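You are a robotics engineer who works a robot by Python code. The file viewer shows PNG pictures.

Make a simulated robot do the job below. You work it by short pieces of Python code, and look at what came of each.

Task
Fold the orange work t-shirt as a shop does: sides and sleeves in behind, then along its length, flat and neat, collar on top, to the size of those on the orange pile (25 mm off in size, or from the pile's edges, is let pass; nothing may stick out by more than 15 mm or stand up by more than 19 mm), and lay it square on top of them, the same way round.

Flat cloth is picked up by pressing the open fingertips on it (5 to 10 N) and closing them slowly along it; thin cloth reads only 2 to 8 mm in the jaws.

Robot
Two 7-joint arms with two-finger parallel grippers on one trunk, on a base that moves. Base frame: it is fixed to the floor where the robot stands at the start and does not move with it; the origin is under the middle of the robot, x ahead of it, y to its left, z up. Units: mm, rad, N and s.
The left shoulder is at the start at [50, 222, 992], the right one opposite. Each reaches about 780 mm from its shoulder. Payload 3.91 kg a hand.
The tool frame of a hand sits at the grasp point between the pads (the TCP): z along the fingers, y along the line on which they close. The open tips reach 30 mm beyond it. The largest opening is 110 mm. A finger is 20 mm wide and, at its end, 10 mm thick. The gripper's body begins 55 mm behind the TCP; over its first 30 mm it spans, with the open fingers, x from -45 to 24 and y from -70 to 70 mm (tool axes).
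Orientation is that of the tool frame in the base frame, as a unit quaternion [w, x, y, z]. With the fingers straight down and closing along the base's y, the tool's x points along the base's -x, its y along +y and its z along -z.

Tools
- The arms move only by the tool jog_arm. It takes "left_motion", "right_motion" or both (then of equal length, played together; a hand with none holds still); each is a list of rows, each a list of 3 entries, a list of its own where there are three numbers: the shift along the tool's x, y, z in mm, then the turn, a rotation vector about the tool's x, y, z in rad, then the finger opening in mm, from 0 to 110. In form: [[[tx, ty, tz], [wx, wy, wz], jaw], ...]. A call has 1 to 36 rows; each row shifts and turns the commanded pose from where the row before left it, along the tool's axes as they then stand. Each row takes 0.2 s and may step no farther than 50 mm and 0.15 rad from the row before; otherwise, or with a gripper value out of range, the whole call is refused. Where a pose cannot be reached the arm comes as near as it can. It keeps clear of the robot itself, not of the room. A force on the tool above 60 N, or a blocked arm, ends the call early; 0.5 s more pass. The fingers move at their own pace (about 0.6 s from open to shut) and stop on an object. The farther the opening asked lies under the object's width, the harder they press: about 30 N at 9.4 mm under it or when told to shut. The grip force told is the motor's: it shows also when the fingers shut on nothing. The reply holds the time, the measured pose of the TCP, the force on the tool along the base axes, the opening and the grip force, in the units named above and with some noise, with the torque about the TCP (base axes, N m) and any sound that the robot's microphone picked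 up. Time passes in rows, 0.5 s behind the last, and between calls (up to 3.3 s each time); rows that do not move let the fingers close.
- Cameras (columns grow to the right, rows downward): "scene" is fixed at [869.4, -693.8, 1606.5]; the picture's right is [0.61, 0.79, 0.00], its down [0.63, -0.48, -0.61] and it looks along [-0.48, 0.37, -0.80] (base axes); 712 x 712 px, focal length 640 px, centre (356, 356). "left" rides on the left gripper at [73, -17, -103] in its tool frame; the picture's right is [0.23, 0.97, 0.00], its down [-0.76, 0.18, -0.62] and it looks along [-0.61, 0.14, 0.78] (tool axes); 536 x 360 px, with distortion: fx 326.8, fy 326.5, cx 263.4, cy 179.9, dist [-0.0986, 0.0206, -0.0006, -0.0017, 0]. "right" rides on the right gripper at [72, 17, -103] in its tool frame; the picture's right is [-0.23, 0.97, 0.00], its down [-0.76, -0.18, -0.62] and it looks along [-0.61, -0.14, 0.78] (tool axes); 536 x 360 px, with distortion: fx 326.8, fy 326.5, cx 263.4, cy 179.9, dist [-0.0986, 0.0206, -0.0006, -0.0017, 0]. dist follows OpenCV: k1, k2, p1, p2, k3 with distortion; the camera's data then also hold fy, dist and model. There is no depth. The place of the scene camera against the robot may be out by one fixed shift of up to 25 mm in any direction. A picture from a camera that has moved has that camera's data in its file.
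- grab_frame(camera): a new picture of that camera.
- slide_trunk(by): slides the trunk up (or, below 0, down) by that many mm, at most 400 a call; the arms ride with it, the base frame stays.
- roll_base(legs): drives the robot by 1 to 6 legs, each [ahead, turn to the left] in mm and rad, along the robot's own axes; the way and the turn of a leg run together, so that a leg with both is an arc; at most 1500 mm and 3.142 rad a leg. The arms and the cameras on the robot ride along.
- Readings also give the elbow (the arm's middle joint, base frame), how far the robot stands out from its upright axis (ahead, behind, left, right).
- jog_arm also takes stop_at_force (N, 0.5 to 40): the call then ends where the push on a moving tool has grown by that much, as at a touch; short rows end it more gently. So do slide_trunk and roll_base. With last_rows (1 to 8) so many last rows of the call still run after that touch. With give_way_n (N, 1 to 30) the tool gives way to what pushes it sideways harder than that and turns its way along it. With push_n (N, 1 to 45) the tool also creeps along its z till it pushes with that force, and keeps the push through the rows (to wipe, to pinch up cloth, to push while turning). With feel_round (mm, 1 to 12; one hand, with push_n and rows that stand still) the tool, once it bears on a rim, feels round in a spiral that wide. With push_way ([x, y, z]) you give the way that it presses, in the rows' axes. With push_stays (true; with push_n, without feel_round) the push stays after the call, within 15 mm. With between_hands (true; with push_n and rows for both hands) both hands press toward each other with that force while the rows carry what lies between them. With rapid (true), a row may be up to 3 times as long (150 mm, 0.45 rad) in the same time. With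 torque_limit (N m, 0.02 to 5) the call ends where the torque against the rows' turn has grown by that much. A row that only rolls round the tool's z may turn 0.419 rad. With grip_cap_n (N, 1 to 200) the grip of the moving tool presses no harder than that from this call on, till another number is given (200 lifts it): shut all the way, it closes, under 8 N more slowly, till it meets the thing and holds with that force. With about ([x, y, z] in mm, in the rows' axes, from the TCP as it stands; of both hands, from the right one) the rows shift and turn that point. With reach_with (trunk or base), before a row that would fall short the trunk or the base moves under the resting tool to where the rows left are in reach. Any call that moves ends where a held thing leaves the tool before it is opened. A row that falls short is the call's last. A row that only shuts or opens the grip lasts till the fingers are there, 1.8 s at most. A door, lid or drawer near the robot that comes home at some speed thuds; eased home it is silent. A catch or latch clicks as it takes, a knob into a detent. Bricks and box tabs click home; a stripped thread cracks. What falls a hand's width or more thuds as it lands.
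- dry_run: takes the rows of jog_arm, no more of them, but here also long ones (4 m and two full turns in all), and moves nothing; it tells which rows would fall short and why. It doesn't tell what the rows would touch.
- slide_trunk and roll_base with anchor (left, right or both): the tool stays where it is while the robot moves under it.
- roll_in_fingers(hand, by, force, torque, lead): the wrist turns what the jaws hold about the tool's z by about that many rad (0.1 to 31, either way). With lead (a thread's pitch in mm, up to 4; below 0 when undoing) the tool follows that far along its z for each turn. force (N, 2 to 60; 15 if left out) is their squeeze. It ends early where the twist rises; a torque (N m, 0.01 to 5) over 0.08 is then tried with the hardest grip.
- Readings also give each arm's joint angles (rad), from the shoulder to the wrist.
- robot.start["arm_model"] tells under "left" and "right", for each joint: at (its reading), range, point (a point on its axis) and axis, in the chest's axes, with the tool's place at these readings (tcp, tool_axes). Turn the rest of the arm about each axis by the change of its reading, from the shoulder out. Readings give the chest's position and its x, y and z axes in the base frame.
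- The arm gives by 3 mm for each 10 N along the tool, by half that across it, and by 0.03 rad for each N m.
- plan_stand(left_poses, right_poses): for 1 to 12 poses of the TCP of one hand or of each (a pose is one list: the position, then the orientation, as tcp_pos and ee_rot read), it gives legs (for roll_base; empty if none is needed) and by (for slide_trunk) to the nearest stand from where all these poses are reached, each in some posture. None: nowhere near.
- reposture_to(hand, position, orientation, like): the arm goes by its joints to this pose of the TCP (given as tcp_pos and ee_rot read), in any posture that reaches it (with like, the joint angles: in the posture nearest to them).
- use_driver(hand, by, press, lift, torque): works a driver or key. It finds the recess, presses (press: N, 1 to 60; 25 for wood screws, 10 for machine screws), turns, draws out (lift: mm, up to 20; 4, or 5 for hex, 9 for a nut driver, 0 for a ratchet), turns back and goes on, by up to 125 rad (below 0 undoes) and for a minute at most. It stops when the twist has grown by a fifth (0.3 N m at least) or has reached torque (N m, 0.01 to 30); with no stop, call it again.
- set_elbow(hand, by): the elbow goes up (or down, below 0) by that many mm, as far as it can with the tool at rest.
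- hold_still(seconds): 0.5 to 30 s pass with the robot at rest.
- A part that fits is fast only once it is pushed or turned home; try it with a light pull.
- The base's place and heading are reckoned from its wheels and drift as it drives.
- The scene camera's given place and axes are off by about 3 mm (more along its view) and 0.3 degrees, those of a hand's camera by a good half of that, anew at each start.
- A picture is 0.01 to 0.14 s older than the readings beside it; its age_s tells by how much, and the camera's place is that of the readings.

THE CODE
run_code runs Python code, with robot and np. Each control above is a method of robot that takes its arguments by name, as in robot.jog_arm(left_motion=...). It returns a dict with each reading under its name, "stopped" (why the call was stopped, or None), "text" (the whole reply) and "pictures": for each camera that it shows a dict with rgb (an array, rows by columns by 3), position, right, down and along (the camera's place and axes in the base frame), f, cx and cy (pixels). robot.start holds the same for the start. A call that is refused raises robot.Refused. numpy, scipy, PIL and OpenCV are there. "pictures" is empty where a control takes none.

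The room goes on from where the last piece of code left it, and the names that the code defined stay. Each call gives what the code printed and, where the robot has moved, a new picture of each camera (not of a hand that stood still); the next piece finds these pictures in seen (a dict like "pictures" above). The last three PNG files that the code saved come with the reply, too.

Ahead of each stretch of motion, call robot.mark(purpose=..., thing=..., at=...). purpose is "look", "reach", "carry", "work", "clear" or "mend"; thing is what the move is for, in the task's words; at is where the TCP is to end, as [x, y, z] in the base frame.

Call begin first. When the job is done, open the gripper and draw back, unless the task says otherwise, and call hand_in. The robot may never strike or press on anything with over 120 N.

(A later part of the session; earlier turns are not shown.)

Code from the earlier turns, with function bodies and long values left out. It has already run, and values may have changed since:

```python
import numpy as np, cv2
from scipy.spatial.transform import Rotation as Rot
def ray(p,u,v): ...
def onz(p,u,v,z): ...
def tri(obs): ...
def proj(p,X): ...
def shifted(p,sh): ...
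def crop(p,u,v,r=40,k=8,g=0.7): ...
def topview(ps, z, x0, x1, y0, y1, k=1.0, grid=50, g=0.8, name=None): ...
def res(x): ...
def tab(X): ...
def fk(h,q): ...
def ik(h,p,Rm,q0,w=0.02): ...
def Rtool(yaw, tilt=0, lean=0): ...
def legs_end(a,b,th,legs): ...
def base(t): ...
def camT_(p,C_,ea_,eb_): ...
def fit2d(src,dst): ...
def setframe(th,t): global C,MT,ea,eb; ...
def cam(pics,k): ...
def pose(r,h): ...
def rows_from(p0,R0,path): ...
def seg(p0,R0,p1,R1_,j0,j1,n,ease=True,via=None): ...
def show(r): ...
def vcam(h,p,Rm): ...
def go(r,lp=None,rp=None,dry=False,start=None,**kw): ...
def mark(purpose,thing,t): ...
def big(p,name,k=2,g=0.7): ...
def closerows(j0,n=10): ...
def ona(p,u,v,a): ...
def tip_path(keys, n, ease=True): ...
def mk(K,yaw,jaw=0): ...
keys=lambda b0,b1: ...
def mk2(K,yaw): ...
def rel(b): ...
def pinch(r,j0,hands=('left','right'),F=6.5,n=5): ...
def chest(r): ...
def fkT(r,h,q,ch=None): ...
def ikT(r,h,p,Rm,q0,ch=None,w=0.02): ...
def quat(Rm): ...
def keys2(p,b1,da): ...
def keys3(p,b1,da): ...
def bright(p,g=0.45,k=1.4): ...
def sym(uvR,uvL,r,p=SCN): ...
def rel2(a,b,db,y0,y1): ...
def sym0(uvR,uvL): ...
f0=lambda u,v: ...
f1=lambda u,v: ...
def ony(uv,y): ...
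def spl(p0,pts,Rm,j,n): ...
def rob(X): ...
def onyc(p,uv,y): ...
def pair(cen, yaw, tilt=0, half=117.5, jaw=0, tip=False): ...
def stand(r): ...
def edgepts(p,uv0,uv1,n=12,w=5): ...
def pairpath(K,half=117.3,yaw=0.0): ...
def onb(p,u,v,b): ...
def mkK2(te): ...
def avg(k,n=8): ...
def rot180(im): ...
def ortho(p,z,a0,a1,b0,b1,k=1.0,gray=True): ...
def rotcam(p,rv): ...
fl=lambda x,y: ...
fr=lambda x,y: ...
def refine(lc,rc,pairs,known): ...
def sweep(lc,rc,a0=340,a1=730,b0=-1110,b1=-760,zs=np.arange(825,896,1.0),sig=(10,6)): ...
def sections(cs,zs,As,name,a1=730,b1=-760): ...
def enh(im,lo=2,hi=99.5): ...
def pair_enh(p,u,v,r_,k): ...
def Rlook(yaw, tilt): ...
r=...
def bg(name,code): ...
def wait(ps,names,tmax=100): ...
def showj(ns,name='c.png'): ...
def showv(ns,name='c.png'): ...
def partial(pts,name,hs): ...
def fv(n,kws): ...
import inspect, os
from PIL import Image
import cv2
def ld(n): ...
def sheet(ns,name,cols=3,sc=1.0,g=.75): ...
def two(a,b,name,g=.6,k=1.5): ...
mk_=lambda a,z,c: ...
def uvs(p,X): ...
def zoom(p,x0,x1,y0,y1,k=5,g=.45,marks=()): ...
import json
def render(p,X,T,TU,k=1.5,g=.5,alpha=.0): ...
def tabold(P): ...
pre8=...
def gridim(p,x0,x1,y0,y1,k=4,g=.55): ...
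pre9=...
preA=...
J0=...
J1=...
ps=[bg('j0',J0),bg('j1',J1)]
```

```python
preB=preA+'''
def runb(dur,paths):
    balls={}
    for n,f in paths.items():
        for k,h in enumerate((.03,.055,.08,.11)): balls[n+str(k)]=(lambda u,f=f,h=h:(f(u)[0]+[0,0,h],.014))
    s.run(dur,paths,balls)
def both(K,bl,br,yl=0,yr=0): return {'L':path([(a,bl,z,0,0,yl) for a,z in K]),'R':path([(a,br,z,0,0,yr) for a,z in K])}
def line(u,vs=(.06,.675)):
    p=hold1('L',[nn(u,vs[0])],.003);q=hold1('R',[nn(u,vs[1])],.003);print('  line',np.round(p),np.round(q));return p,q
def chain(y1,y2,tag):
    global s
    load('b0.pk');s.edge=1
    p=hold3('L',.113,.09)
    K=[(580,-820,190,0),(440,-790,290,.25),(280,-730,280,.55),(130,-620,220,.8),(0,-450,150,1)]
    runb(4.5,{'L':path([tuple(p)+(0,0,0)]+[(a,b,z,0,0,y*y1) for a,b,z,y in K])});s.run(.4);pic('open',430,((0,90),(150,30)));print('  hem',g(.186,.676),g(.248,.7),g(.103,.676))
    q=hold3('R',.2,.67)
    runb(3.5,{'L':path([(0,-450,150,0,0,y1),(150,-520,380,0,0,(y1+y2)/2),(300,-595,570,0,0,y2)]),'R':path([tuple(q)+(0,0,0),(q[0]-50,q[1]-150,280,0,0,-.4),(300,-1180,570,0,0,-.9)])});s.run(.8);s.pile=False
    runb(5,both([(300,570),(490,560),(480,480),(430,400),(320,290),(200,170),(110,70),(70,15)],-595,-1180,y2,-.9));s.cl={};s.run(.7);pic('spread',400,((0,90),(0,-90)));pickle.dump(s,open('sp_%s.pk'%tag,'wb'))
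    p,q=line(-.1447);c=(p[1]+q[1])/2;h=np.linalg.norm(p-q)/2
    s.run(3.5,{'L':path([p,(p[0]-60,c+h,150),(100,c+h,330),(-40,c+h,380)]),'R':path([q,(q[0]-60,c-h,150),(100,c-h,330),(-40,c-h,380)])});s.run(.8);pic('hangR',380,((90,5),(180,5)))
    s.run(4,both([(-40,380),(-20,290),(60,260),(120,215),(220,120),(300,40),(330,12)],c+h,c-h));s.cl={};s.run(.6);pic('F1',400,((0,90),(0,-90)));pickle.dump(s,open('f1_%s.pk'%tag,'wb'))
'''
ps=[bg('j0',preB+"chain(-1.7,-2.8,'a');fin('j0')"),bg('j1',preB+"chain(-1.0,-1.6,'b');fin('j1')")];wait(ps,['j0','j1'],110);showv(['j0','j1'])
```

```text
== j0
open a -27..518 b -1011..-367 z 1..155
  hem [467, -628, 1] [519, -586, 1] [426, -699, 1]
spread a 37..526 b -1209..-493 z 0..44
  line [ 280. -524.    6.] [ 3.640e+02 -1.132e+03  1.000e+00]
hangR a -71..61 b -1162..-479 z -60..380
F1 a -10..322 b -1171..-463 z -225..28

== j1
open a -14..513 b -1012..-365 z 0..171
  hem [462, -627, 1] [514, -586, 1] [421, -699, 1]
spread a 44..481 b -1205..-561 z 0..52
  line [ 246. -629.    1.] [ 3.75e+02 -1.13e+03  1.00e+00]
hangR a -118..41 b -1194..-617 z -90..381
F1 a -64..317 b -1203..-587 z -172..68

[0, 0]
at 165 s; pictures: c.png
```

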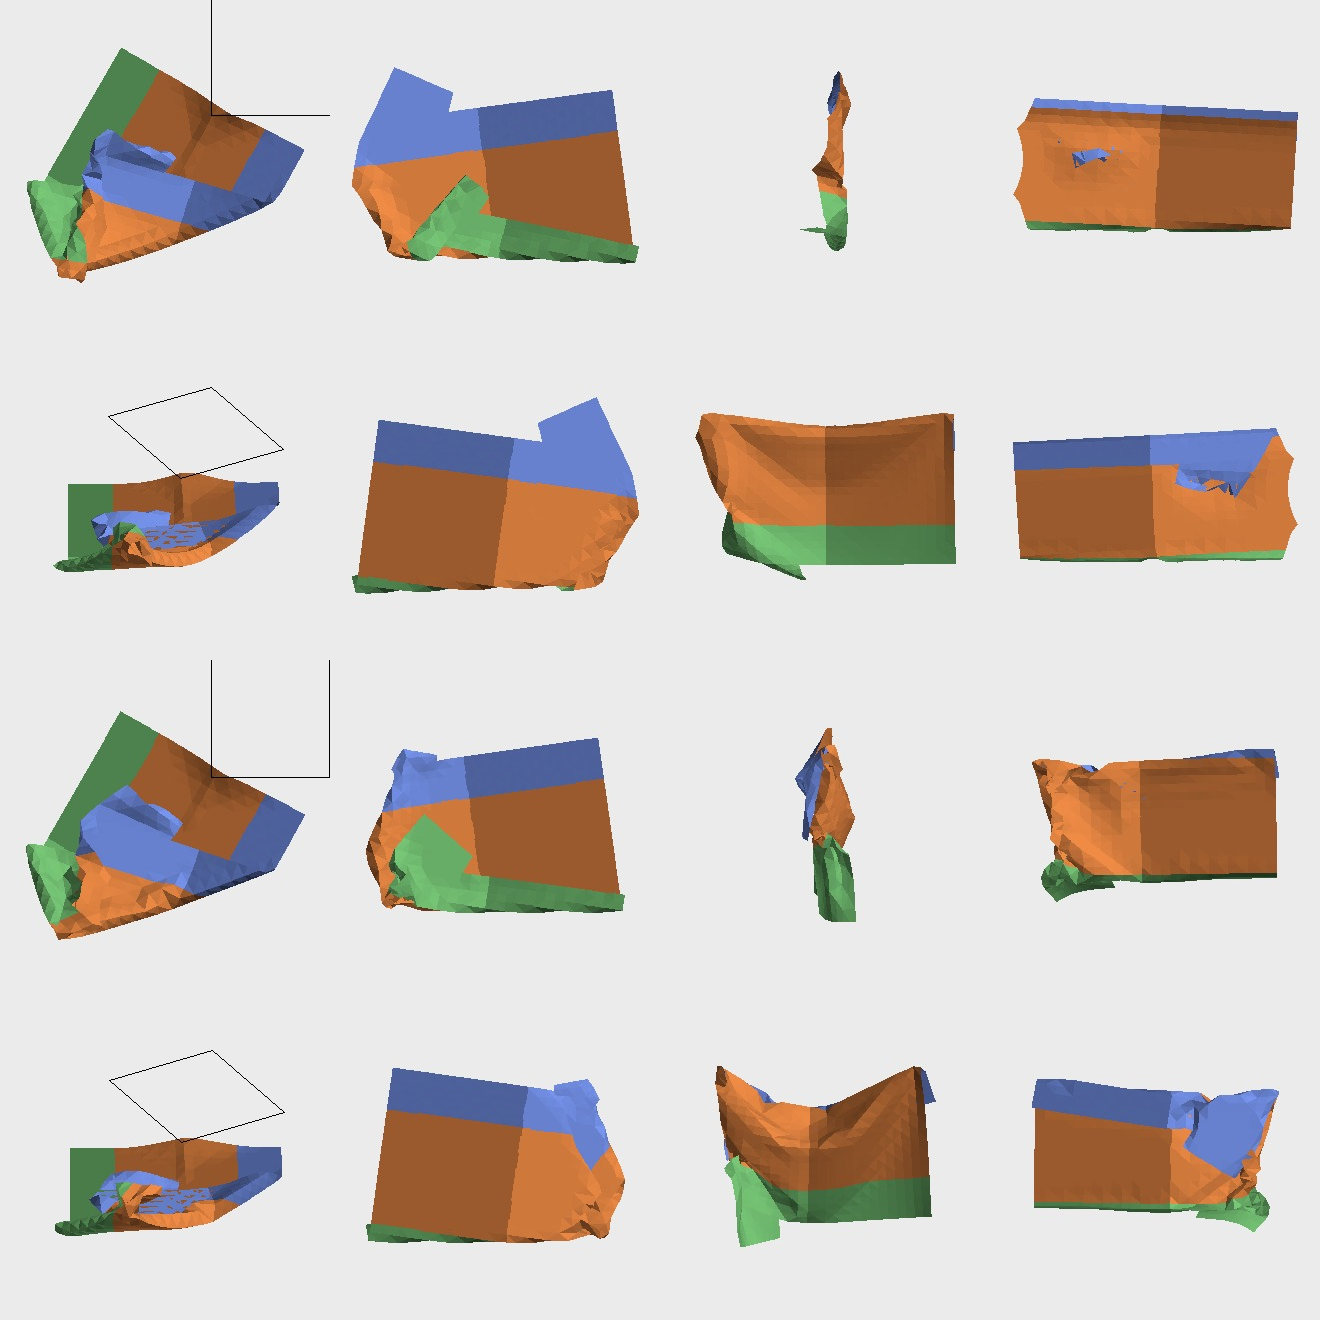

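```python
preC=preB+'''
def both2(K,bs,bh,ys=0,yh=0): return {'L':path([(a,bs,z,0,0,ys) for a,z in K]),'R':path([(a,bh,z,0,0,yh) for a,z in K])}
def chain2(u0,v0,y1,y2,tag,uh=.2):
    global s
    load('b0.pk');s.edge=1
    p=hold3('L',u0,v0)
    K=[(580,-830,190,0),(440,-820,290,.25),(280,-810,280,.55),(130,-820,210,.8),(30,-850,130,1)]
    runb(4,{'L':path([tuple(p)+(0,0,0)]+[(a,b,z,0,0,y*y1) for a,b,z,y in K])});s.run(.4);pic('open',430,((0,90),(150,30)));print('  hem',g(.186,.676),g(.248,.7),g(.103,.676))
    q=hold3('R',uh,.67)
    runb(3.5,{'L':path([(30,-850,130,0,0,y1),(120,-920,380,0,0,(y1+y2)/2),(250,-1000,570,0,0,y2)]),'R':path([tuple(q)+(0,0,0),(q[0]-120,q[1]+200,300,0,0,.7),(250,-415,570,0,0,1.57)])});s.run(.8);pic('hang',380,((0,90),(180,5)));s.pile=False
    runb(5,both2([(250,570),(20,560),(-20,480),(40,400),(200,240),(350,90),(430,15)],-1000,-415,y2,1.57));s.cl={};s.run(.7);pic('spread',400,((0,90),(0,-90)));pickle.dump(s,open('sp_%s.pk'%tag,'wb'))
    print('  R line',g(-.145,.06),g(-.145,.676))
'''
ps=[bg('j0',preC+"chain2(.11,.09,-1.4,-1.57,'c');fin('j0')"),bg('j1',preC+"chain2(.1,.11,-1.4,-1.57,'d',uh=.11);fin('j1')")];wait(ps,['j0','j1'],110);showv(['j0','j1'])
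```

```text
== j0
open a 20..582 b -1162..-660 z 1..147
  hem [539, -758, 1] [565, -696, 1] [540, -824, 36]
hang a 205..307 b -1051..-382 z 77..576
spread a -13..501 b -1038..-382 z -61..37
  R line [186, -1016, 4] [113, -443, 1]

== j1
open a 16..569 b -1143..-671 z 0..131
  hem [523, -734, 1] [547, -672, 1] [524, -803, 34]
hang a 153..299 b -1102..-387 z 109..580
spread a -35..527 b -1096..-389 z -14..25
  R line [194, -1037, 1] [201, -421, 1]

[0, 0]
at 165 s; pictures: c.png
```

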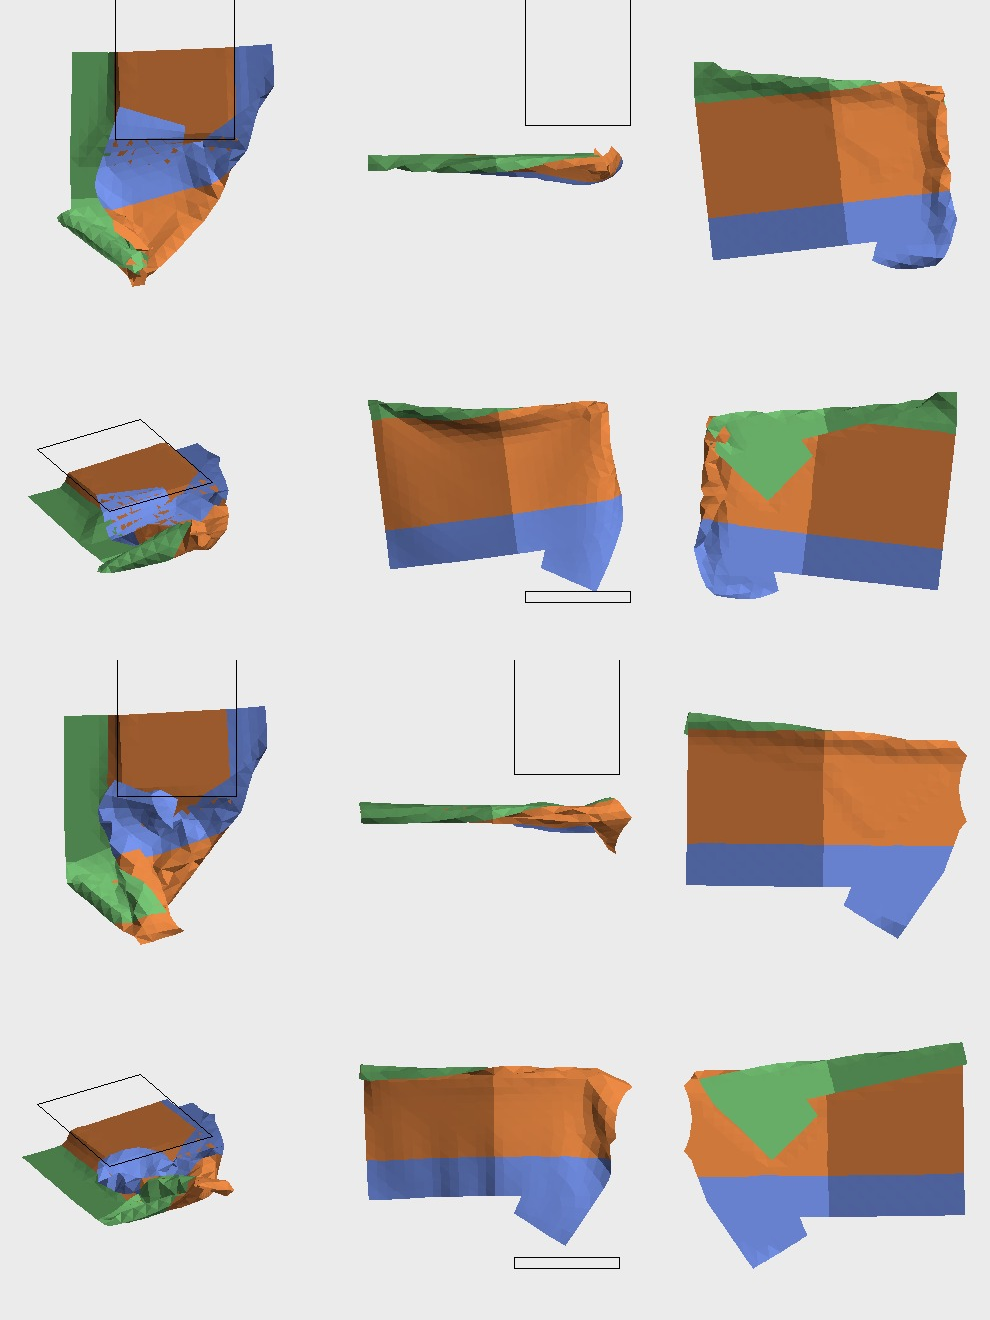

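```python
from scipy.interpolate import PchipInterpolator as PCH
R0_=np.diag([-1.,1,-1])
def Rs(ta,tb,psi): return Rot.from_rotvec([tb,-ta,0]).as_matrix()@Rot.from_rotvec([0,0,psi]).as_matrix()@R0_
PSI={'left':-.38,'right':.38}
def state(r,h):
    p,Rm=pose(r,h);z=Rm[:,2];t=np.arccos(np.clip(-z[2],-1,1));d=z[:2]/max(np.linalg.norm(z[:2]),1e-9);ta,tb=t*d
    M=Rot.from_rotvec([tb,-ta,0]).as_matrix().T@Rm@R0_;psi=np.arctan2(M[1,0],M[0,0]);psi+=2*np.pi*np.round((PSI[h]-psi)/2/np.pi)
    return np.r_[p+30*z,ta,tb,psi,r[h+'_finger_gap']]
def kpaths(S,Ks,n=None,vmax=42,wmax=.135,ease=.6):
    # S: start states, Ks: key lists (same count for both hands); states are tip a,b,z, tilt a, tilt b, spin, jaw
    A={h:np.vstack([np.r_[S[h][:6],Ks[h][0][6] if S[h][6]<15 and Ks[h][0][6]==0 else S[h][6]]]+[np.array(k,float) for k in Ks[h]]) for h in Ks}
    d=np.max([np.maximum(np.linalg.norm(np.diff(a[:,:3],axis=0),axis=1),np.maximum(310*np.linalg.norm(np.diff(a[:,3:6],axis=0),axis=1),.6*abs(np.diff(a[:,6])))) for a in A.values()],0)+1e-3
    u=np.r_[0,np.cumsum(d)]/d.sum();F={h:PCH(u,a,axis=0) for h,a in A.items()}
    for m in([n] if n else range(3,120)):
        t=np.arange(m+1)/m;t=(1-ease)*t+ease*(3*t*t-2*t**3);out={};ok=True
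        for h,f in F.items():
            X=f(t);Rr=[Rs(*x[3:6]) for x in X];Pp=[x[:3]-30*R_[:,2] for x,R_ in zip(X,Rr)]
            ok&=np.linalg.norm(np.diff(Pp,axis=0),axis=1).max()<=vmax and max(Rot.from_matrix(Rr[i].T@Rr[i+1]).magnitude() for i in range(m))<=wmax
            out[h]=[(p,R_,float(np.clip(x[6],0,110))) for p,R_,x in zip(Pp,Rr,X)][1:]
        if ok: break
    return out
def ikrun(r,out,ch=None,q0=None,every=4):
    res={}
    for h,pth in out.items():
        q=np.array(r[h+'_joint angles'] if q0 is None else q0[h]);worst=0;Q=[]
        for i,(p,R_,j) in enumerate(pth):
            q,e,w=ikT(r,h,p,R_,q,ch);worst=max(worst,e+100*w);Q.append(q)
        Q=np.array(Q);res[h]=q;print(h,len(pth),'rows, worst err %.1f'%worst,'end q',np.round(q,2),'min elbow %.2f'%Q[:,3].min(),'j5 %.2f..%.2f j7 %.2f..%.2f'%(Q[:,4].min(),Q[:,4].max(),Q[:,6].min(),Q[:,6].max()))
    return res
def plan(r,left=None,right=None,**kw):
    Ks={h:k for h,k in(('left',left),('right',right)) if k is not None}
    return kpaths({h:state(r,h) for h in Ks},Ks,**kw),Ks
def run(r,pl,**kw):
    out,Ks=pl;n=len(next(iter(out.values())));m=int(np.ceil(n/36));idx=np.array_split(np.arange(n),m)
    for ii in idx:
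        r=go(r,*[[out[h][i] for i in ii] if h in out else None for h in('left','right')],**kw)
        if r['stopped']: print('STOPPED',r['stopped']);break
    for h in Ks: PSI[h]=Ks[h][-1][5]
    return r
def st(r):
    for h in('left','right'): print(h,np.round(state(r,h),2),'F',r[h+'_force'],'grip',r[h+'_finger_force'],'q',np.round(r[h+'_joint angles'],2))
    print('stand',np.round(stand(r),3),'chest z',r['chest position'][2],'t',r['clock'],r['stopped'])
st(r)
ty=.9*np.array([np.cos(.4),np.sin(.4)])
pl=plan(r,left=[(455,-675,985,.37,-.15,-.38,110),(440,-660,1040,.45,-.2,-.38,110)],right=[(470,-1010,1060,.5,.2,-1.2,85),(600,-842,965,*ty,-np.pi+.4,56)])
q_=ikrun(r,pl[0])
ch_=(chest(r)[0]-[0,0,80],chest(r)[1])
print(ikT(r,'right',np.array([607,-838,852])-30*Rs(*ty,-np.pi+.4)[:,2],Rs(*ty,-np.pi+.4),q_['right'],ch_))
x=go(r,pl[0]['left'],pl[0]['right'],dry=True)
```

```text
left [ 4.7543e+02 -6.9309e+02  9.3791e+02  3.8000e-01 -1.5000e-01 -3.8000e-01  1.0990e+02] F [-1.4, 2.2, -1.6] grip 0.1 q [ 1.84  0.73 -2.09  1.47 -1.47  0.88 -2.8 ]
right [ 4.45920e+02 -1.15871e+03  1.01055e+03  2.10000e-01  8.00000e-02  3.70000e-01  1.09900e+02] F [-1.0, 0.6, 0.3] grip 0.1 q [ 1.97  0.73 -2.02  1.42 -1.31  1.23 -2.9 ]
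stand [-1.12337e+02 -9.19211e+02 -1.00000e-03] chest z 1171.9 t 165.2 None
left 31 rows, worst err 0.0 end q [ 2.06  0.96 -2.04  1.68 -1.43  1.01 -2.84] min elbow 1.47 j5 -1.47..-1.42 j7 -2.84..-2.80
right 31 rows, worst err 0.0 end q [ 1.61 -0.11 -2.05  0.74 -1.8   0.51  0.81] min elbow 0.74 j5 -1.82..-1.31 j7 -2.84..0.81
(array([ 1.50805602, -0.17516009, -2.03658593,  0.56643375, -1.76154583,  0.4626578 ,  0.69367533]), np.float64(0.00647244606231314), np.float64(2.128737856245259e-05))
every row is in reach
at 165 s; pictures: scene
```

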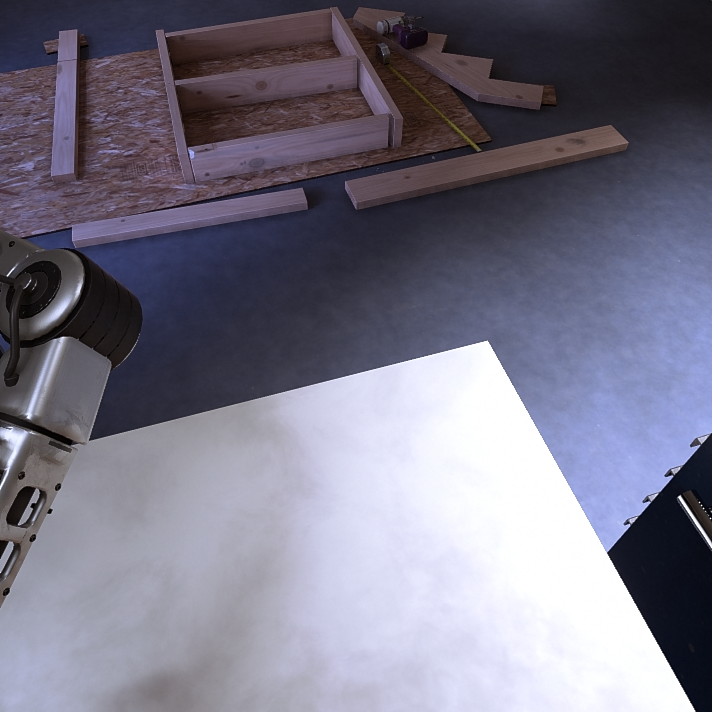

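```python
np.set_printoptions(suppress=True,linewidth=200)
mark('mend','orange work t-shirt',[585,-848,872])
r=run(r,pl)
r=robot.slide_trunk(by=-80);st(r)
```

```text
left [ 440.2  -660.49  961.09    0.45   -0.2    -0.38  109.9 ] F [0.4, 0.2, 0.0] grip 0.0 q [ 2.06  0.96 -2.04  1.68 -1.43  1.01 -2.84]
right [ 599.26 -842.24  885.73    0.83    0.35   -2.75   55.1 ] F [-0.1, 1.0, 0.3] grip 0.0 q [ 1.62 -0.11 -2.08  0.74 -1.78  0.49  0.82]
stand [-112.432 -919.244   -0.001] chest z 1093.4 t 173.4 None
at 173 s; pictures: scene, right, left
```

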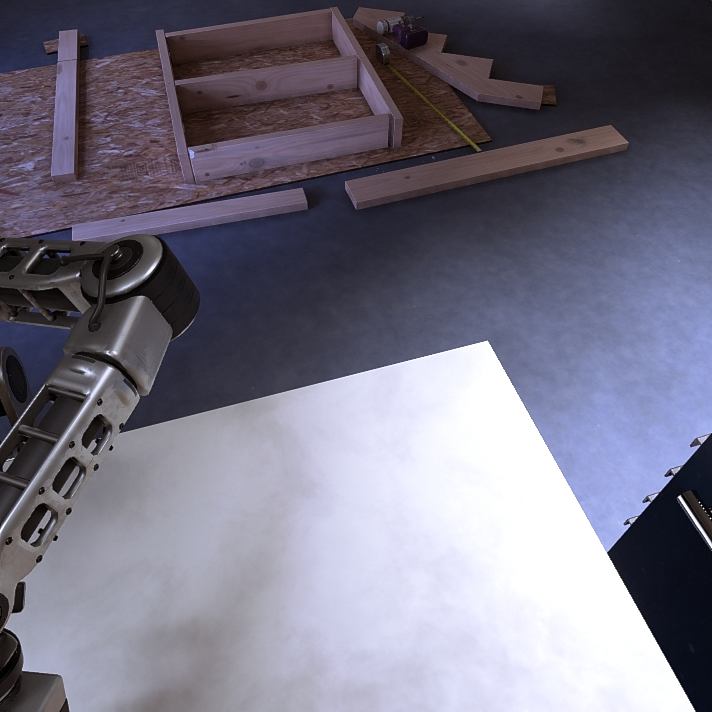

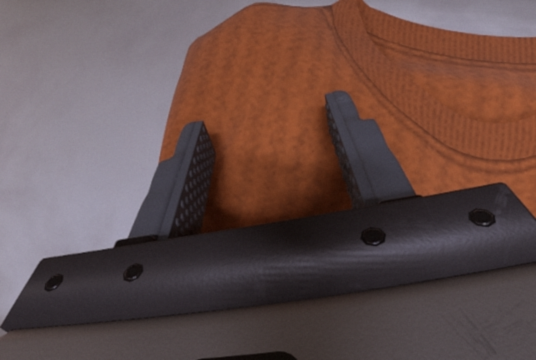

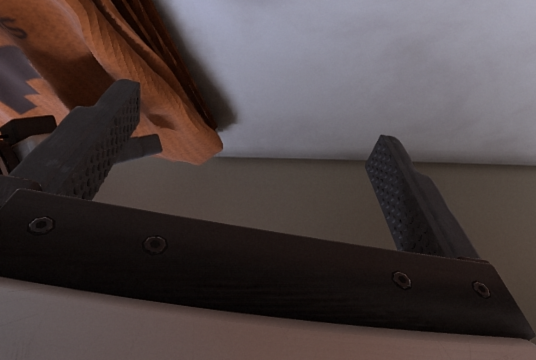

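```python
print(closerows(56,10))
pl=plan(r,right=[(622,-835,862,*ty,-np.pi+.4,56)],vmax=15)
ikrun(r,pl[0])
mark('reach','orange work t-shirt',[600,-844,872])
r=run(r,pl);st(r)
dn=(pose(r,'right')[1].T@[0,0,-1.]).round(3).tolist();print(dn)
z0=[[0,0,0],[0,0,0],56.]
r=robot.jog_arm(right_motion=[z0]*7+closerows(56,10),push_n=7,push_way=dn);st(r);print(r['text'][-400:])
```

```text
[[[0, 0, 0], [0, 0, 0], 50.4], [[0, 0, 0], [0, 0, 0], 44.800000000000004], [[0, 0, 0], [0, 0, 0], 39.199999999999996], [[0, 0, 0], [0, 0, 0], 33.6], [[0, 0, 0], [0, 0, 0], 28.0], [[0, 0, 0], [0, 0, 0], 22.400000000000002], [[0, 0, 0], [0, 0, 0], 16.800000000000004], [[0, 0, 0], [0, 0, 0], 11.199999999999998], [[0, 0, 0], [0, 0, 0], 5.599999999999999], [[0, 0, 0], [0, 0, 0], 0.0], [[0, 0, 0], [0, 0, 0], 0], [[0, 0, 0], [0, 0, 0], 0]]
right 3 rows, worst err 0.1 end q [ 1.43 -0.32 -1.88  0.2  -1.54  0.5   0.25] min elbow 0.20 j5 -1.73..-1.54 j7 0.25..0.73
left [ 440.02 -660.36  959.44    0.45   -0.2    -0.38  109.9 ] F [0.5, 0.8, -1.5] grip 0.0 q [ 2.07  0.96 -2.04  1.68 -1.42  1.02 -2.84]
right [ 622.41 -834.87  861.4     0.83    0.35   -2.74   55.1 ] F [-1.5, 1.0, 1.3] grip 0.1 q [ 1.45 -0.33 -2.    0.21 -1.42  0.49  0.26]
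stand [-112.432 -919.244   -0.001] chest z 1088.4 t 174.7 None
[-0.782, -0.005, 0.623]
left [ 440.01 -660.51  960.37    0.45   -0.2    -0.38  109.9 ] F [0.3, 1.3, -1.0] grip 0.0 q [ 2.07  0.96 -2.04  1.68 -1.43  1.02 -2.84]
right [ 621.4  -835.48  855.76    0.83    0.35   -2.74   55.1 ] F [0.1, 1.5, 4.0] grip 0.3 q [ 1.44 -0.31 -2.02  0.23 -1.43  0.48  0.29]
stand [-112.337 -919.211   -0.001] chest z 1088.9 t 176.2 None
ar as the arm can: row 6 (row 6: the arm is stretched; short by 0.0 mm and 0.0 rad)
right joints allow a turn about the tool's z of: [2.793, 0.0]
trunk travel left (down, up): [-334.0, 148.0]
robot x, y, heading: [52.8, -947.8, -0.337]
stands out: [760.0, 290.0, 530.0, 290.0]
chest position: [51.0, -945.4, 1088.9]
chest axes: [[0.944, -0.3299, 0.0003], [0.3299, 0.944, 0.0], [-0.0003, 0.0001, 1.0]]
at 176 s; pictures: scene, right
```

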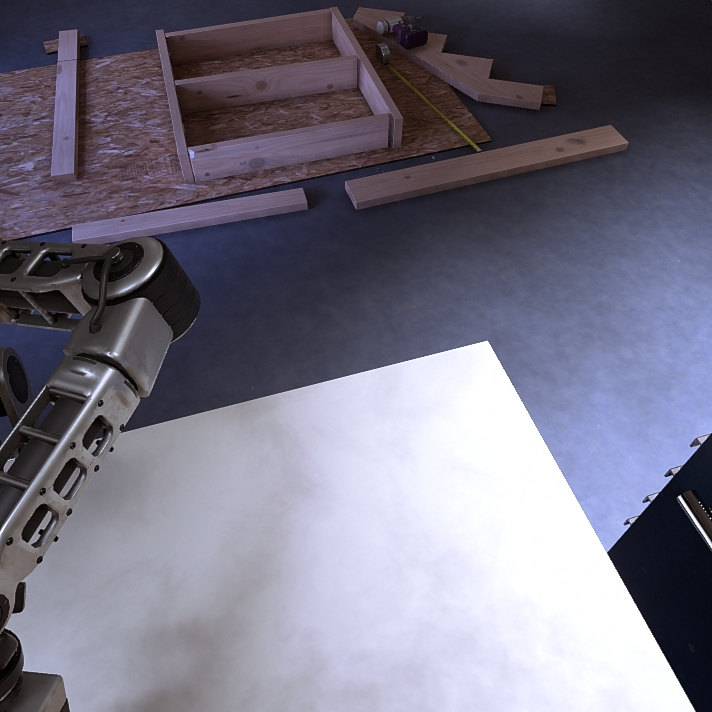

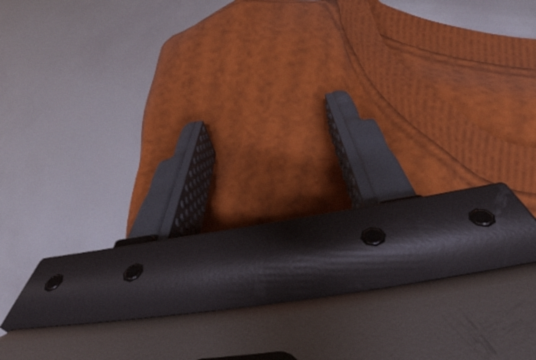

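```python
pl=plan(r,right=[(616,-837,863,*ty,-np.pi+.4,56),(609,-839,858,*ty,-np.pi+.4,56)],n=3)
ikrun(r,pl[0])
r=run(r,pl)
r=robot.jog_arm(right_motion=[z0]*4+closerows(56,10),push_n=7,push_way=dn);st(r);print(r['stopped'],[l for l in r['text'].split('\n') if 'short' in l or 'push' in l])
```

```text
right 3 rows, worst err 0.0 end q [ 1.56 -0.19 -2.17  0.57 -1.6   0.43  0.68] min elbow 0.38 j5 -1.60..-1.49 j7 0.45..0.68
left [ 439.63 -660.64  960.67    0.45   -0.2    -0.38  109.9 ] F [0.4, 0.9, -0.9] grip 0.1 q [ 2.07  0.96 -2.04  1.68 -1.43  1.02 -2.84]
right [ 609.93 -838.23  854.57    0.84    0.35   -2.73    7.2 ] F [-1.6, 0.9, 6.8] grip 4.6 q [ 1.55 -0.2  -2.18  0.55 -1.6   0.42  0.68]
stand [-112.337 -919.211   -0.001] chest z 1088.9 t 187.3 None
None []
at 187 s; pictures: scene, right
```

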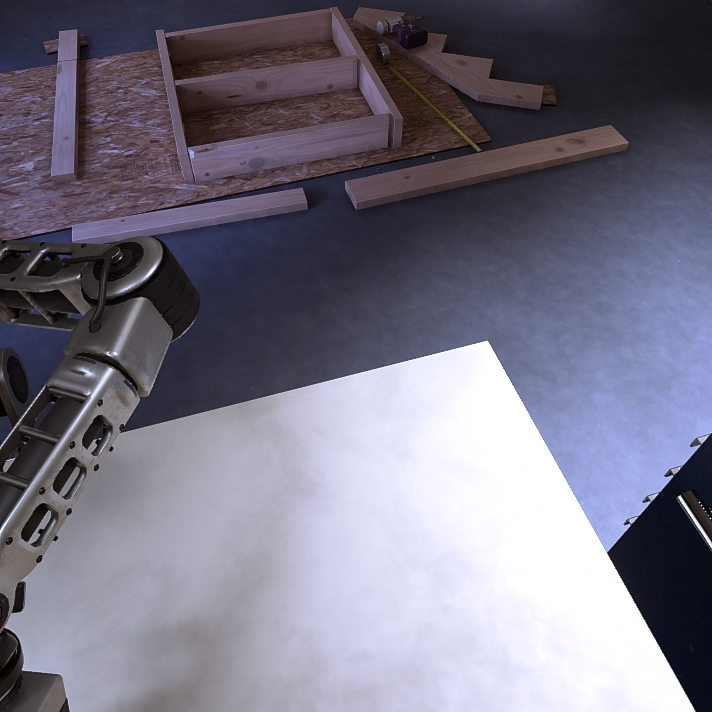

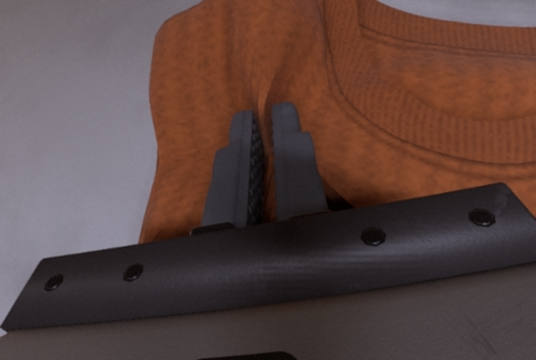

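```python
mark('mend','orange work t-shirt',[545,-845,990])
s_=state(r,'right');p_,R_=pose(r,'right')
pl=plan(r,right=[(606,-839,872,*ty,-np.pi+.4,0),(580,-836,965,.78,.33,-np.pi+.35,0)],vmax=22)
pre_=[(p_+[0,0,2],R_,0.),(p_+[0,0,4],R_,0.),(p_+[0,0,4],R_,0.),(p_+[0,0,4],R_,0.)]
pl[0]['right']=pre_+[x for x in pl[0]['right'] if x[0][2]>p_[2]+4.5]
r=run(r,pl);st(r)
a_=robot.grab_frame(camera='left')['pictures']['left'];b_=robot.grab_frame(camera='right')['pictures']['right']
two(a_['rgb'],b_['rgb'],'t1.png')
```

```text
left [ 440.17 -660.6   960.16    0.45   -0.2    -0.38  109.9 ] F [-0.1, 2.0, -0.6] grip 0.1 q [ 2.07  0.96 -2.04  1.68 -1.42  1.02 -2.84]
right [ 580.14 -835.95  960.31    0.77    0.32   -2.8     3.8 ] F [-1.5, 1.3, -2.1] grip 29.4 q [ 1.81 -0.08 -2.03  0.85 -1.6   0.67  0.78]
stand [-112.337 -919.211   -0.001] chest z 1088.2 t 190.1 None
at 190 s; pictures: scene, right, t1.png
```

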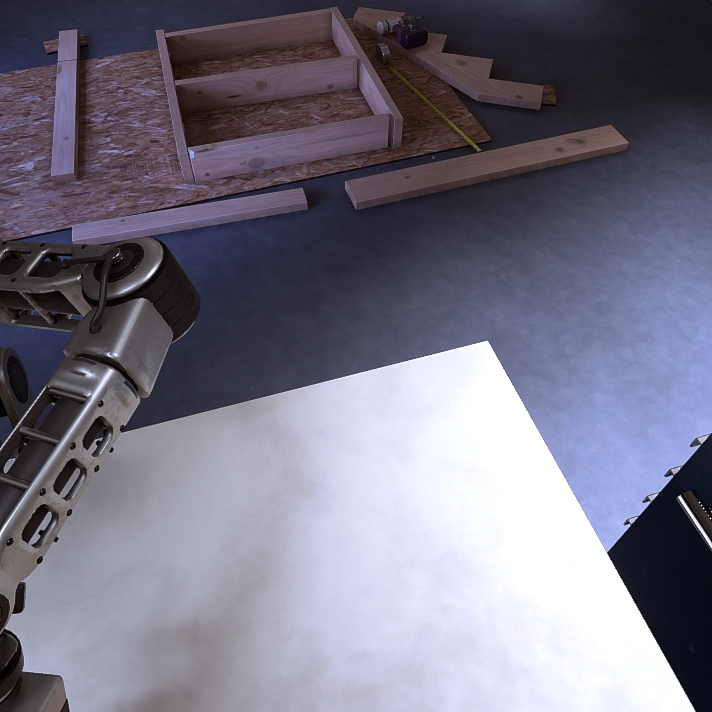

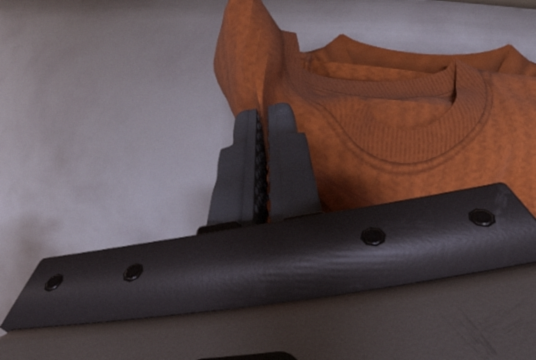

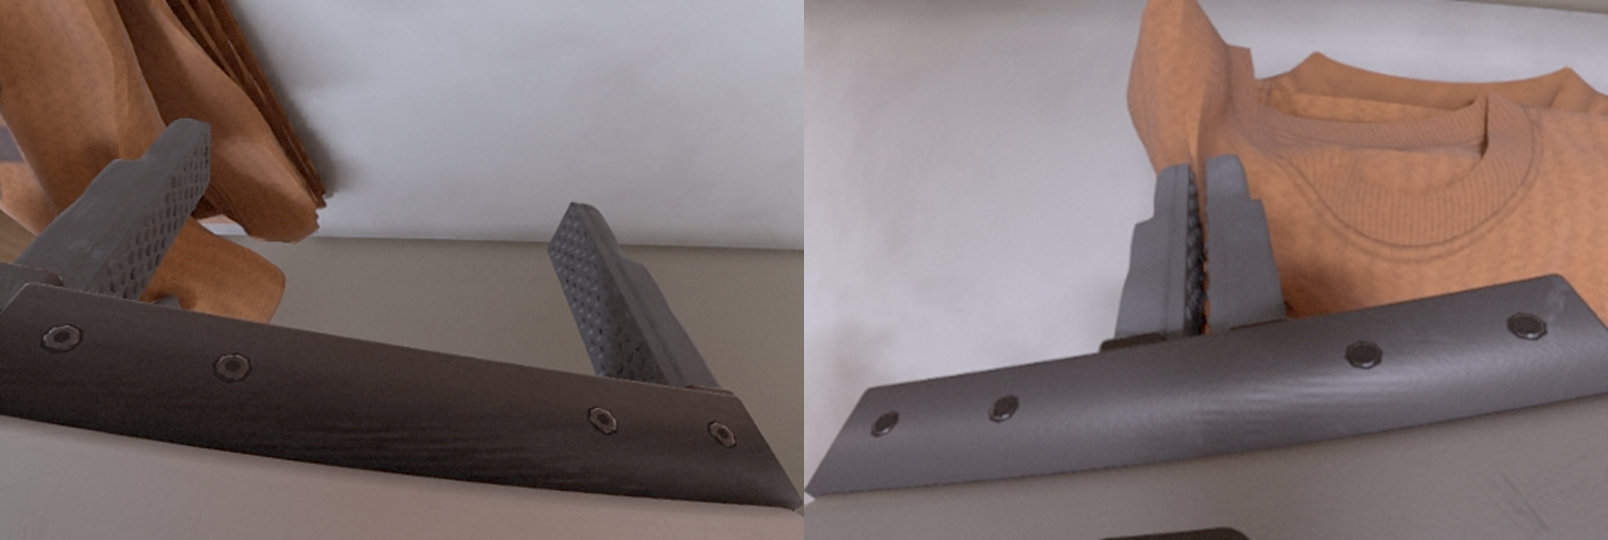

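```python
PSI['right']=-2.8
pl=plan(r,left=[(430,-665,1000,.46,-.2,-.38,100),(420,-672,1020,.47,-.2,-.38,85),(420,-680,1025,.48,-.2,-.38,70),(425,-690,1020,.5,-.2,-.36,56)],
 right=[(500,-835,1050,.62,.28,-3.0,0),(390,-840,1105,.42,.22,-3.4,0),(290,-850,1120,.25,.15,-3.85,0),(200,-865,1110,.1,.1,-4.25,0)],vmax=30)
ikrun(r,pl[0]);x=go(r,pl[0]['left'],pl[0]['right'],dry=True)
mark('mend','orange work t-shirt',[200,-865,1140])
r=run(r,pl);st(r)
```

```text
left 21 rows, worst err 0.0 end q [ 2.19  0.94 -1.99  1.75 -1.41  1.1  -2.71] min elbow 1.68 j5 -1.42..-1.38 j7 -2.84..-2.71
right 21 rows, worst err 0.0 end q [ 2.54  0.16 -1.78  1.66 -0.7   1.39  2.48] min elbow 0.89 j5 -1.58..-0.70 j7 0.80..2.48
every row is in reach
left [ 424.94 -690.48 1019.76    0.5    -0.2    -0.36   56.  ] F [0.3, 1.0, 0.8] grip 0.1 q [ 2.17  0.94 -1.96  1.75 -1.42  1.12 -2.7 ]
right [ 200.46 -866.16 1110.58    0.09    0.1    -4.25    3.5 ] F [0.5, -0.2, -2.1] grip 28.6 q [ 2.52  0.16 -1.77  1.66 -0.71  1.4   2.48]
stand [-112.337 -919.211   -0.001] chest z 1088.6 t 195.3 None
at 195 s; pictures: scene, right, left
```

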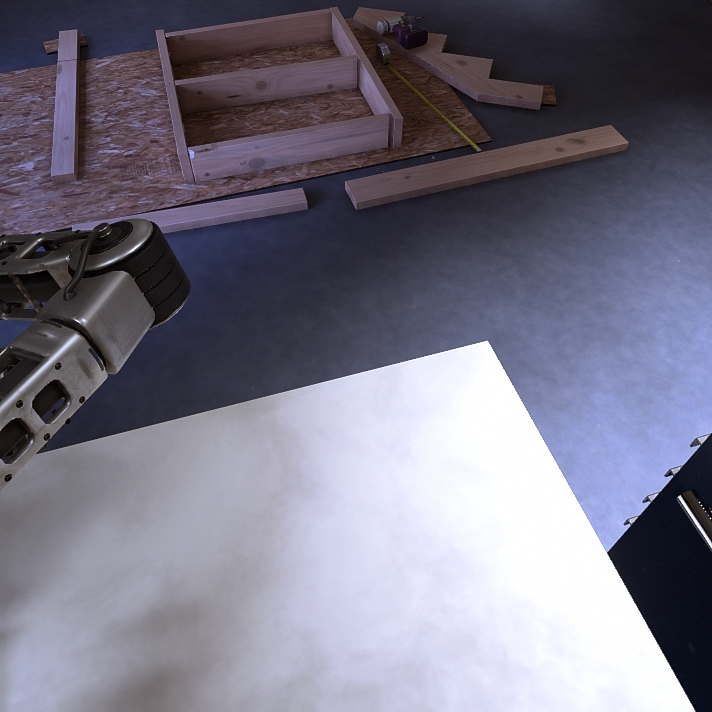

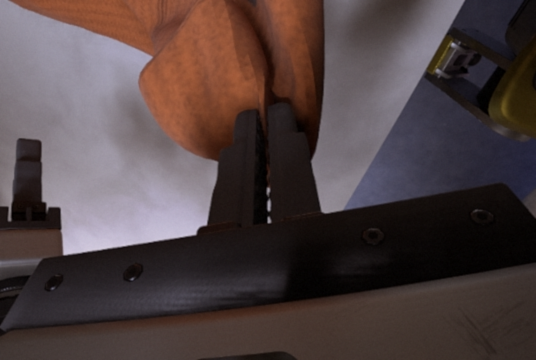

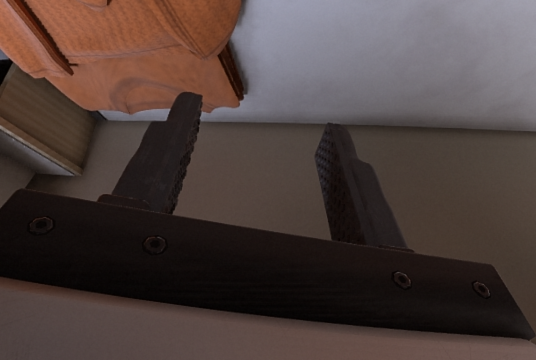

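```python
lA=cam(seen,'left');rA=cam(seen,'right')
def tv(p,z,a0,a1,b0,b1,k=2.,g=.6,step=50):
    A,B=np.meshgrid(np.arange(a1,a0,-1/k),np.arange(b1,b0,-1/k),indexing='ij')
    X=np.stack([A,B,np.full_like(A,z)],-1).reshape(-1,3);uv=uvs(p,X).reshape(*A.shape,2).astype(np.float32)
    d=X-p['position'];bad=(d@p['along']/np.linalg.norm(d,axis=1)<.62).reshape(A.shape)
    im=cv2.remap((255*(np.asarray(p['rgb'],float)/255.)**g).astype(np.uint8),uv[...,0],uv[...,1],cv2.INTER_CUBIC);im[bad]=0;o=im.copy()
    for a in range(int(np.ceil(a0/step)*step),int(a1),step): y=int((a1-a)*k);cv2.line(o,(0,y),(o.shape[1],y),(0,255,255),1);cv2.putText(im,str(a),(2,y-2),0,.4,(0,0,255));cv2.putText(o,str(a),(2,y-2),0,.4,(0,0,255))
    for b in range(int(np.ceil(b0/step)*step),int(b1),step): x=int((b1-b)*k);cv2.line(o,(x,0),(x,o.shape[0]),(0,255,255),1);cv2.putText(im,str(b),(x+2,12),0,.4,(0,0,255));cv2.putText(o,str(b),(x+2,12),0,.4,(0,0,255))
    return cv2.addWeighted(im,.75,o,.25,0)
t_=tv(lA,840,420,760,-1130,-720,k=2)
Image.fromarray(np.hstack([t_,np.pad(zoom(lA,0,270,0,180,k=3,g=.6),((0,t_.shape[0]-540),(0,0),(0,0)))])).save('t1.png')
```

```text
at 195 s; pictures: t1.png
```

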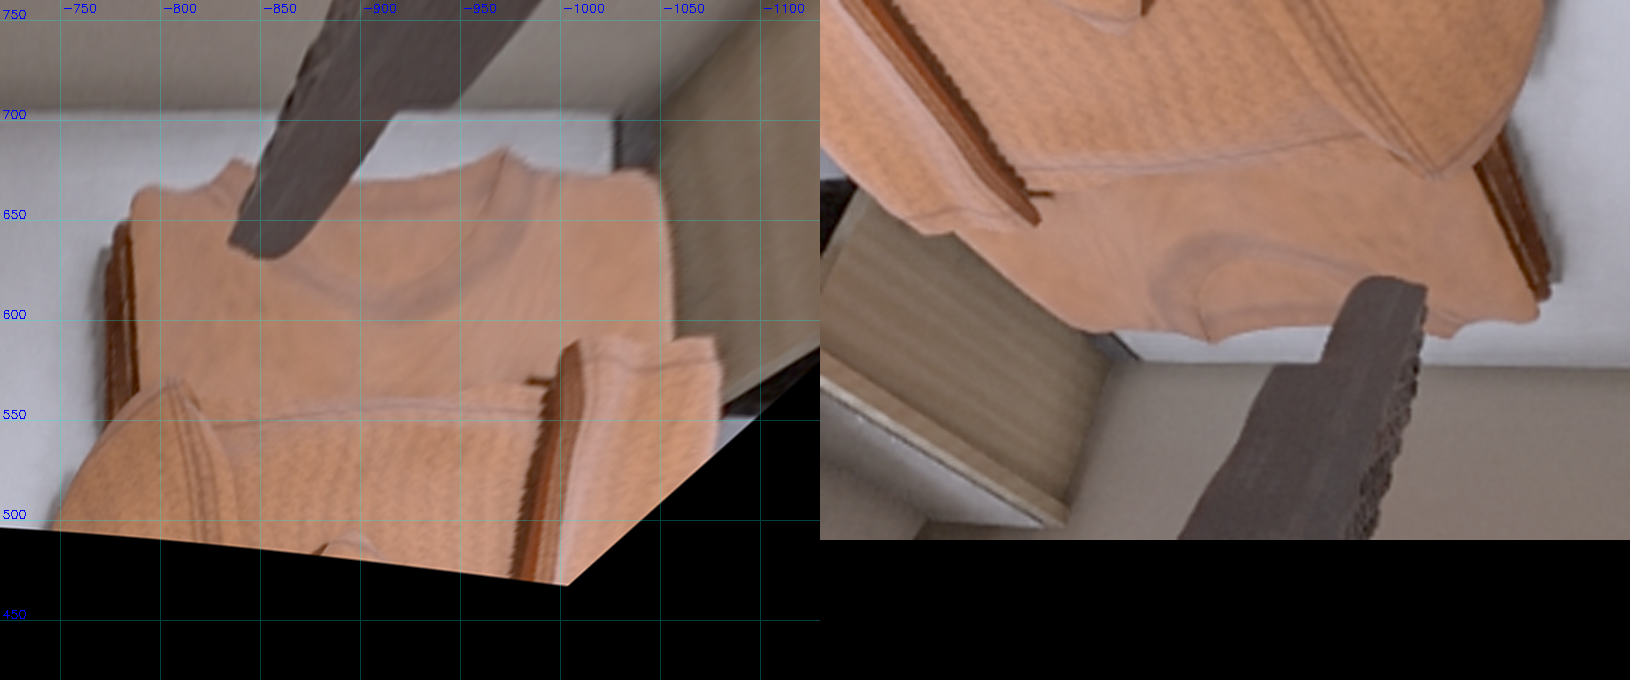

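```python
pl=plan(r,left=[(500,-820,940,.46,-.14,-.22,56),(531,-859,872,.43,-.12,-.15,56),(533,-860,848,.43,-.12,-.15,56)],vmax=36)
ikrun(r,pl[0]);x=go(r,pl[0]['left'],None,dry=True)
mark('reach','orange work t-shirt',[520,-856,868])
r=run(r,pl);st(r)
def pinch2(r,hands,j0=56.,F=7,nw=3,n=10):
    dn=(pose(r,hands[0])[1].T@[0,0,-1.]).round(3).tolist();rows=[[[0,0,0],[0,0,0],float(j0)]]*nw+closerows(j0,n)
    kw=dict(push_way=dn) if dn[2]<.995 else {}
    r=robot.jog_arm(push_n=F,**{h+'_motion':rows for h in hands},**kw);st(r);print([l for l in r['text'].split('\n') if 'short' in l]);return r
pb=robot.grab_frame(camera='left')['pictures']['left'];big(pb,'t1.png')
r=pinch2(r,['left'])
```

```text
left 10 rows, worst err 0.0 end q [ 1.71  0.2  -2.02  1.05 -1.5   0.9  -2.39] min elbow 1.05 j5 -1.50..-1.43 j7 -2.66..-2.39
every row is in reach
left [ 533.81 -860.32  848.78    0.43   -0.12   -0.15   55.7 ] F [-0.9, 0.9, 0.6] grip 0.1 q [ 1.72  0.2  -2.04  1.05 -1.48  0.89 -2.4 ]
right [ 200.57 -866.07 1110.79    0.09    0.1    -4.25    3.5 ] F [0.1, 0.1, -2.1] grip 29.0 q [ 2.52  0.16 -1.77  1.66 -0.71  1.4   2.48]
stand [-112.337 -919.211   -0.001] chest z 1088.2 t 198.3 None
left [ 534.38 -860.01  845.64    0.45   -0.12   -0.15    7.8 ] F [-1.0, 3.5, 7.0] grip 3.5 q [ 1.72  0.2  -2.04  1.06 -1.5   0.88 -2.38]
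right [ 200.07 -866.13 1110.98    0.09    0.1    -4.25    3.5 ] F [0.1, -0.1, -2.3] grip 29.4 q [ 2.52  0.16 -1.77  1.66 -0.71  1.4   2.48]
stand [-112.337 -919.211   -0.001] chest z 1088.2 t 206.9 None
[]
at 207 s; pictures: scene, left, t1.png
```

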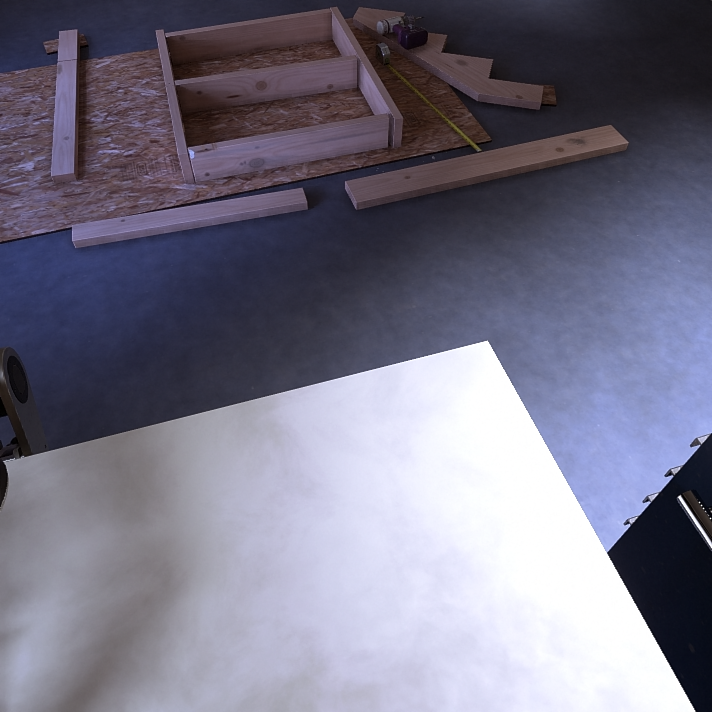

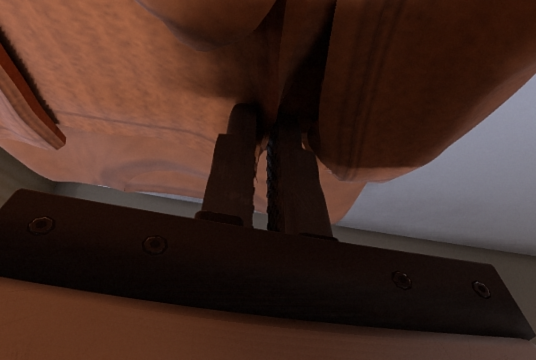

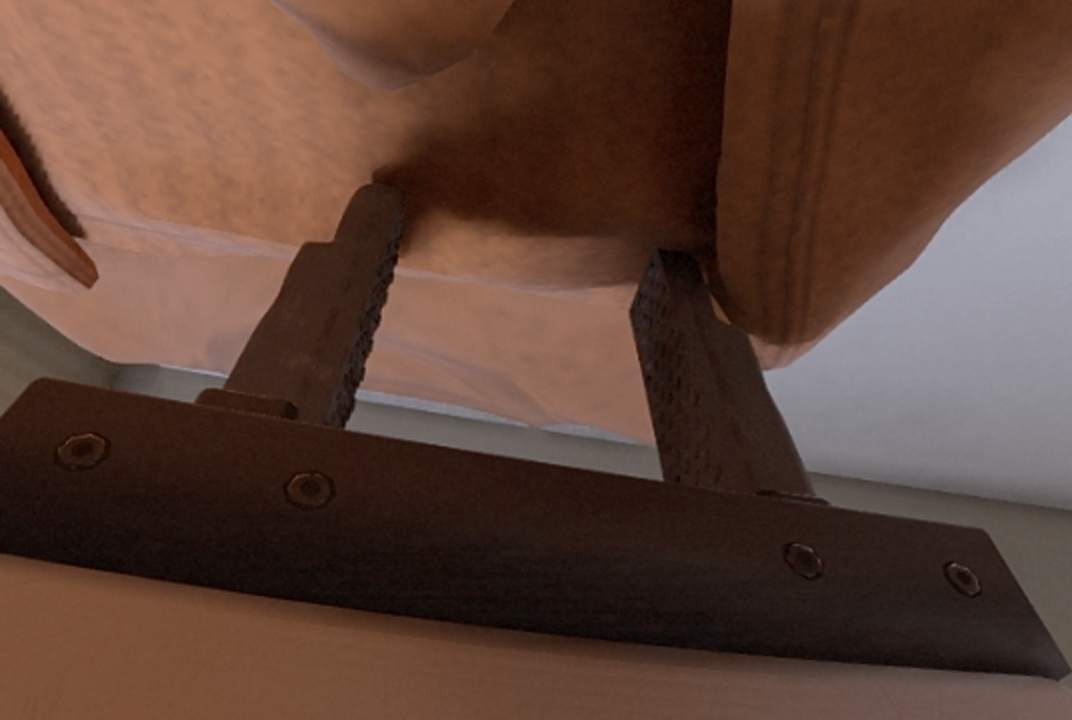

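```python
j_=json.load(open('pics/098_right.json'));pc={k:(np.array(v) if isinstance(v,list) else v) for k,v in j_.items()};pc['rgb']=ld('098_right')
pc=cam({'right':pc},'right');print('strip on floor',[np.round(onz(pc,u,v,0)) for u,v in((70,175),(170,160))])
def ease(r,pl,hands,dz=4):
    for h in pl[0]:
        p_,R_=pose(r,h);e=dz if h in hands else 0
        pl[0][h]=[(p_+[0,0,e*f],R_,0.) for f in(.5,1,1)]+[(p+[0,0,max(0,p_[2]+e-p[2]) if h in hands else 0],R2,j) for p,R2,j in pl[0][h]]
    return pl
PSI['left']=-.15
pl=plan(r,left=[(520,-840,930,.42,-.1,0,0),(440,-690,1060,.33,-.03,.5,0),(320,-530,1160,.25,.05,1.1,0),(230,-450,1200,.2,.1,1.5,0)],
 right=[(200,-868,1125,.09,.1,-4.27,0),(205,-900,1160,.1,.08,-4.4,0),(220,-960,1190,.12,.04,-4.55,0),(230,-995,1200,.15,0,-4.65,0)],vmax=38)
pl=ease(r,pl,['left'])
ikrun(r,pl[0]);x=go(r,pl[0]['left'],pl[0]['right'],dry=True)
```

```text
strip on floor [array([-1138., -1720.,     0.]), array([ -575., -1758.,    -0.])]
left 27 rows, worst err 26.8 end q [ 2.95  1.1  -2.3   1.4  -1.27  1.99 -1.49] min elbow 1.06 j5 -1.50..-1.22 j7 -2.38..-1.49
right 27 rows, worst err 0.0 end q [ 2.69  0.4  -1.88  1.56 -0.7   1.72  2.59] min elbow 1.55 j5 -0.71..-0.65 j7 2.48..2.59
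left hand would fall short: row 27 (row 27: joint 1, 6 at its end (1 is at the shoulder); short by 12.0 mm and 0.035 rad; another posture of the arm reaches the last pose; with reach_with the robot looks for a place from which the rows are in reach)
at 207 s; pictures: scene
```

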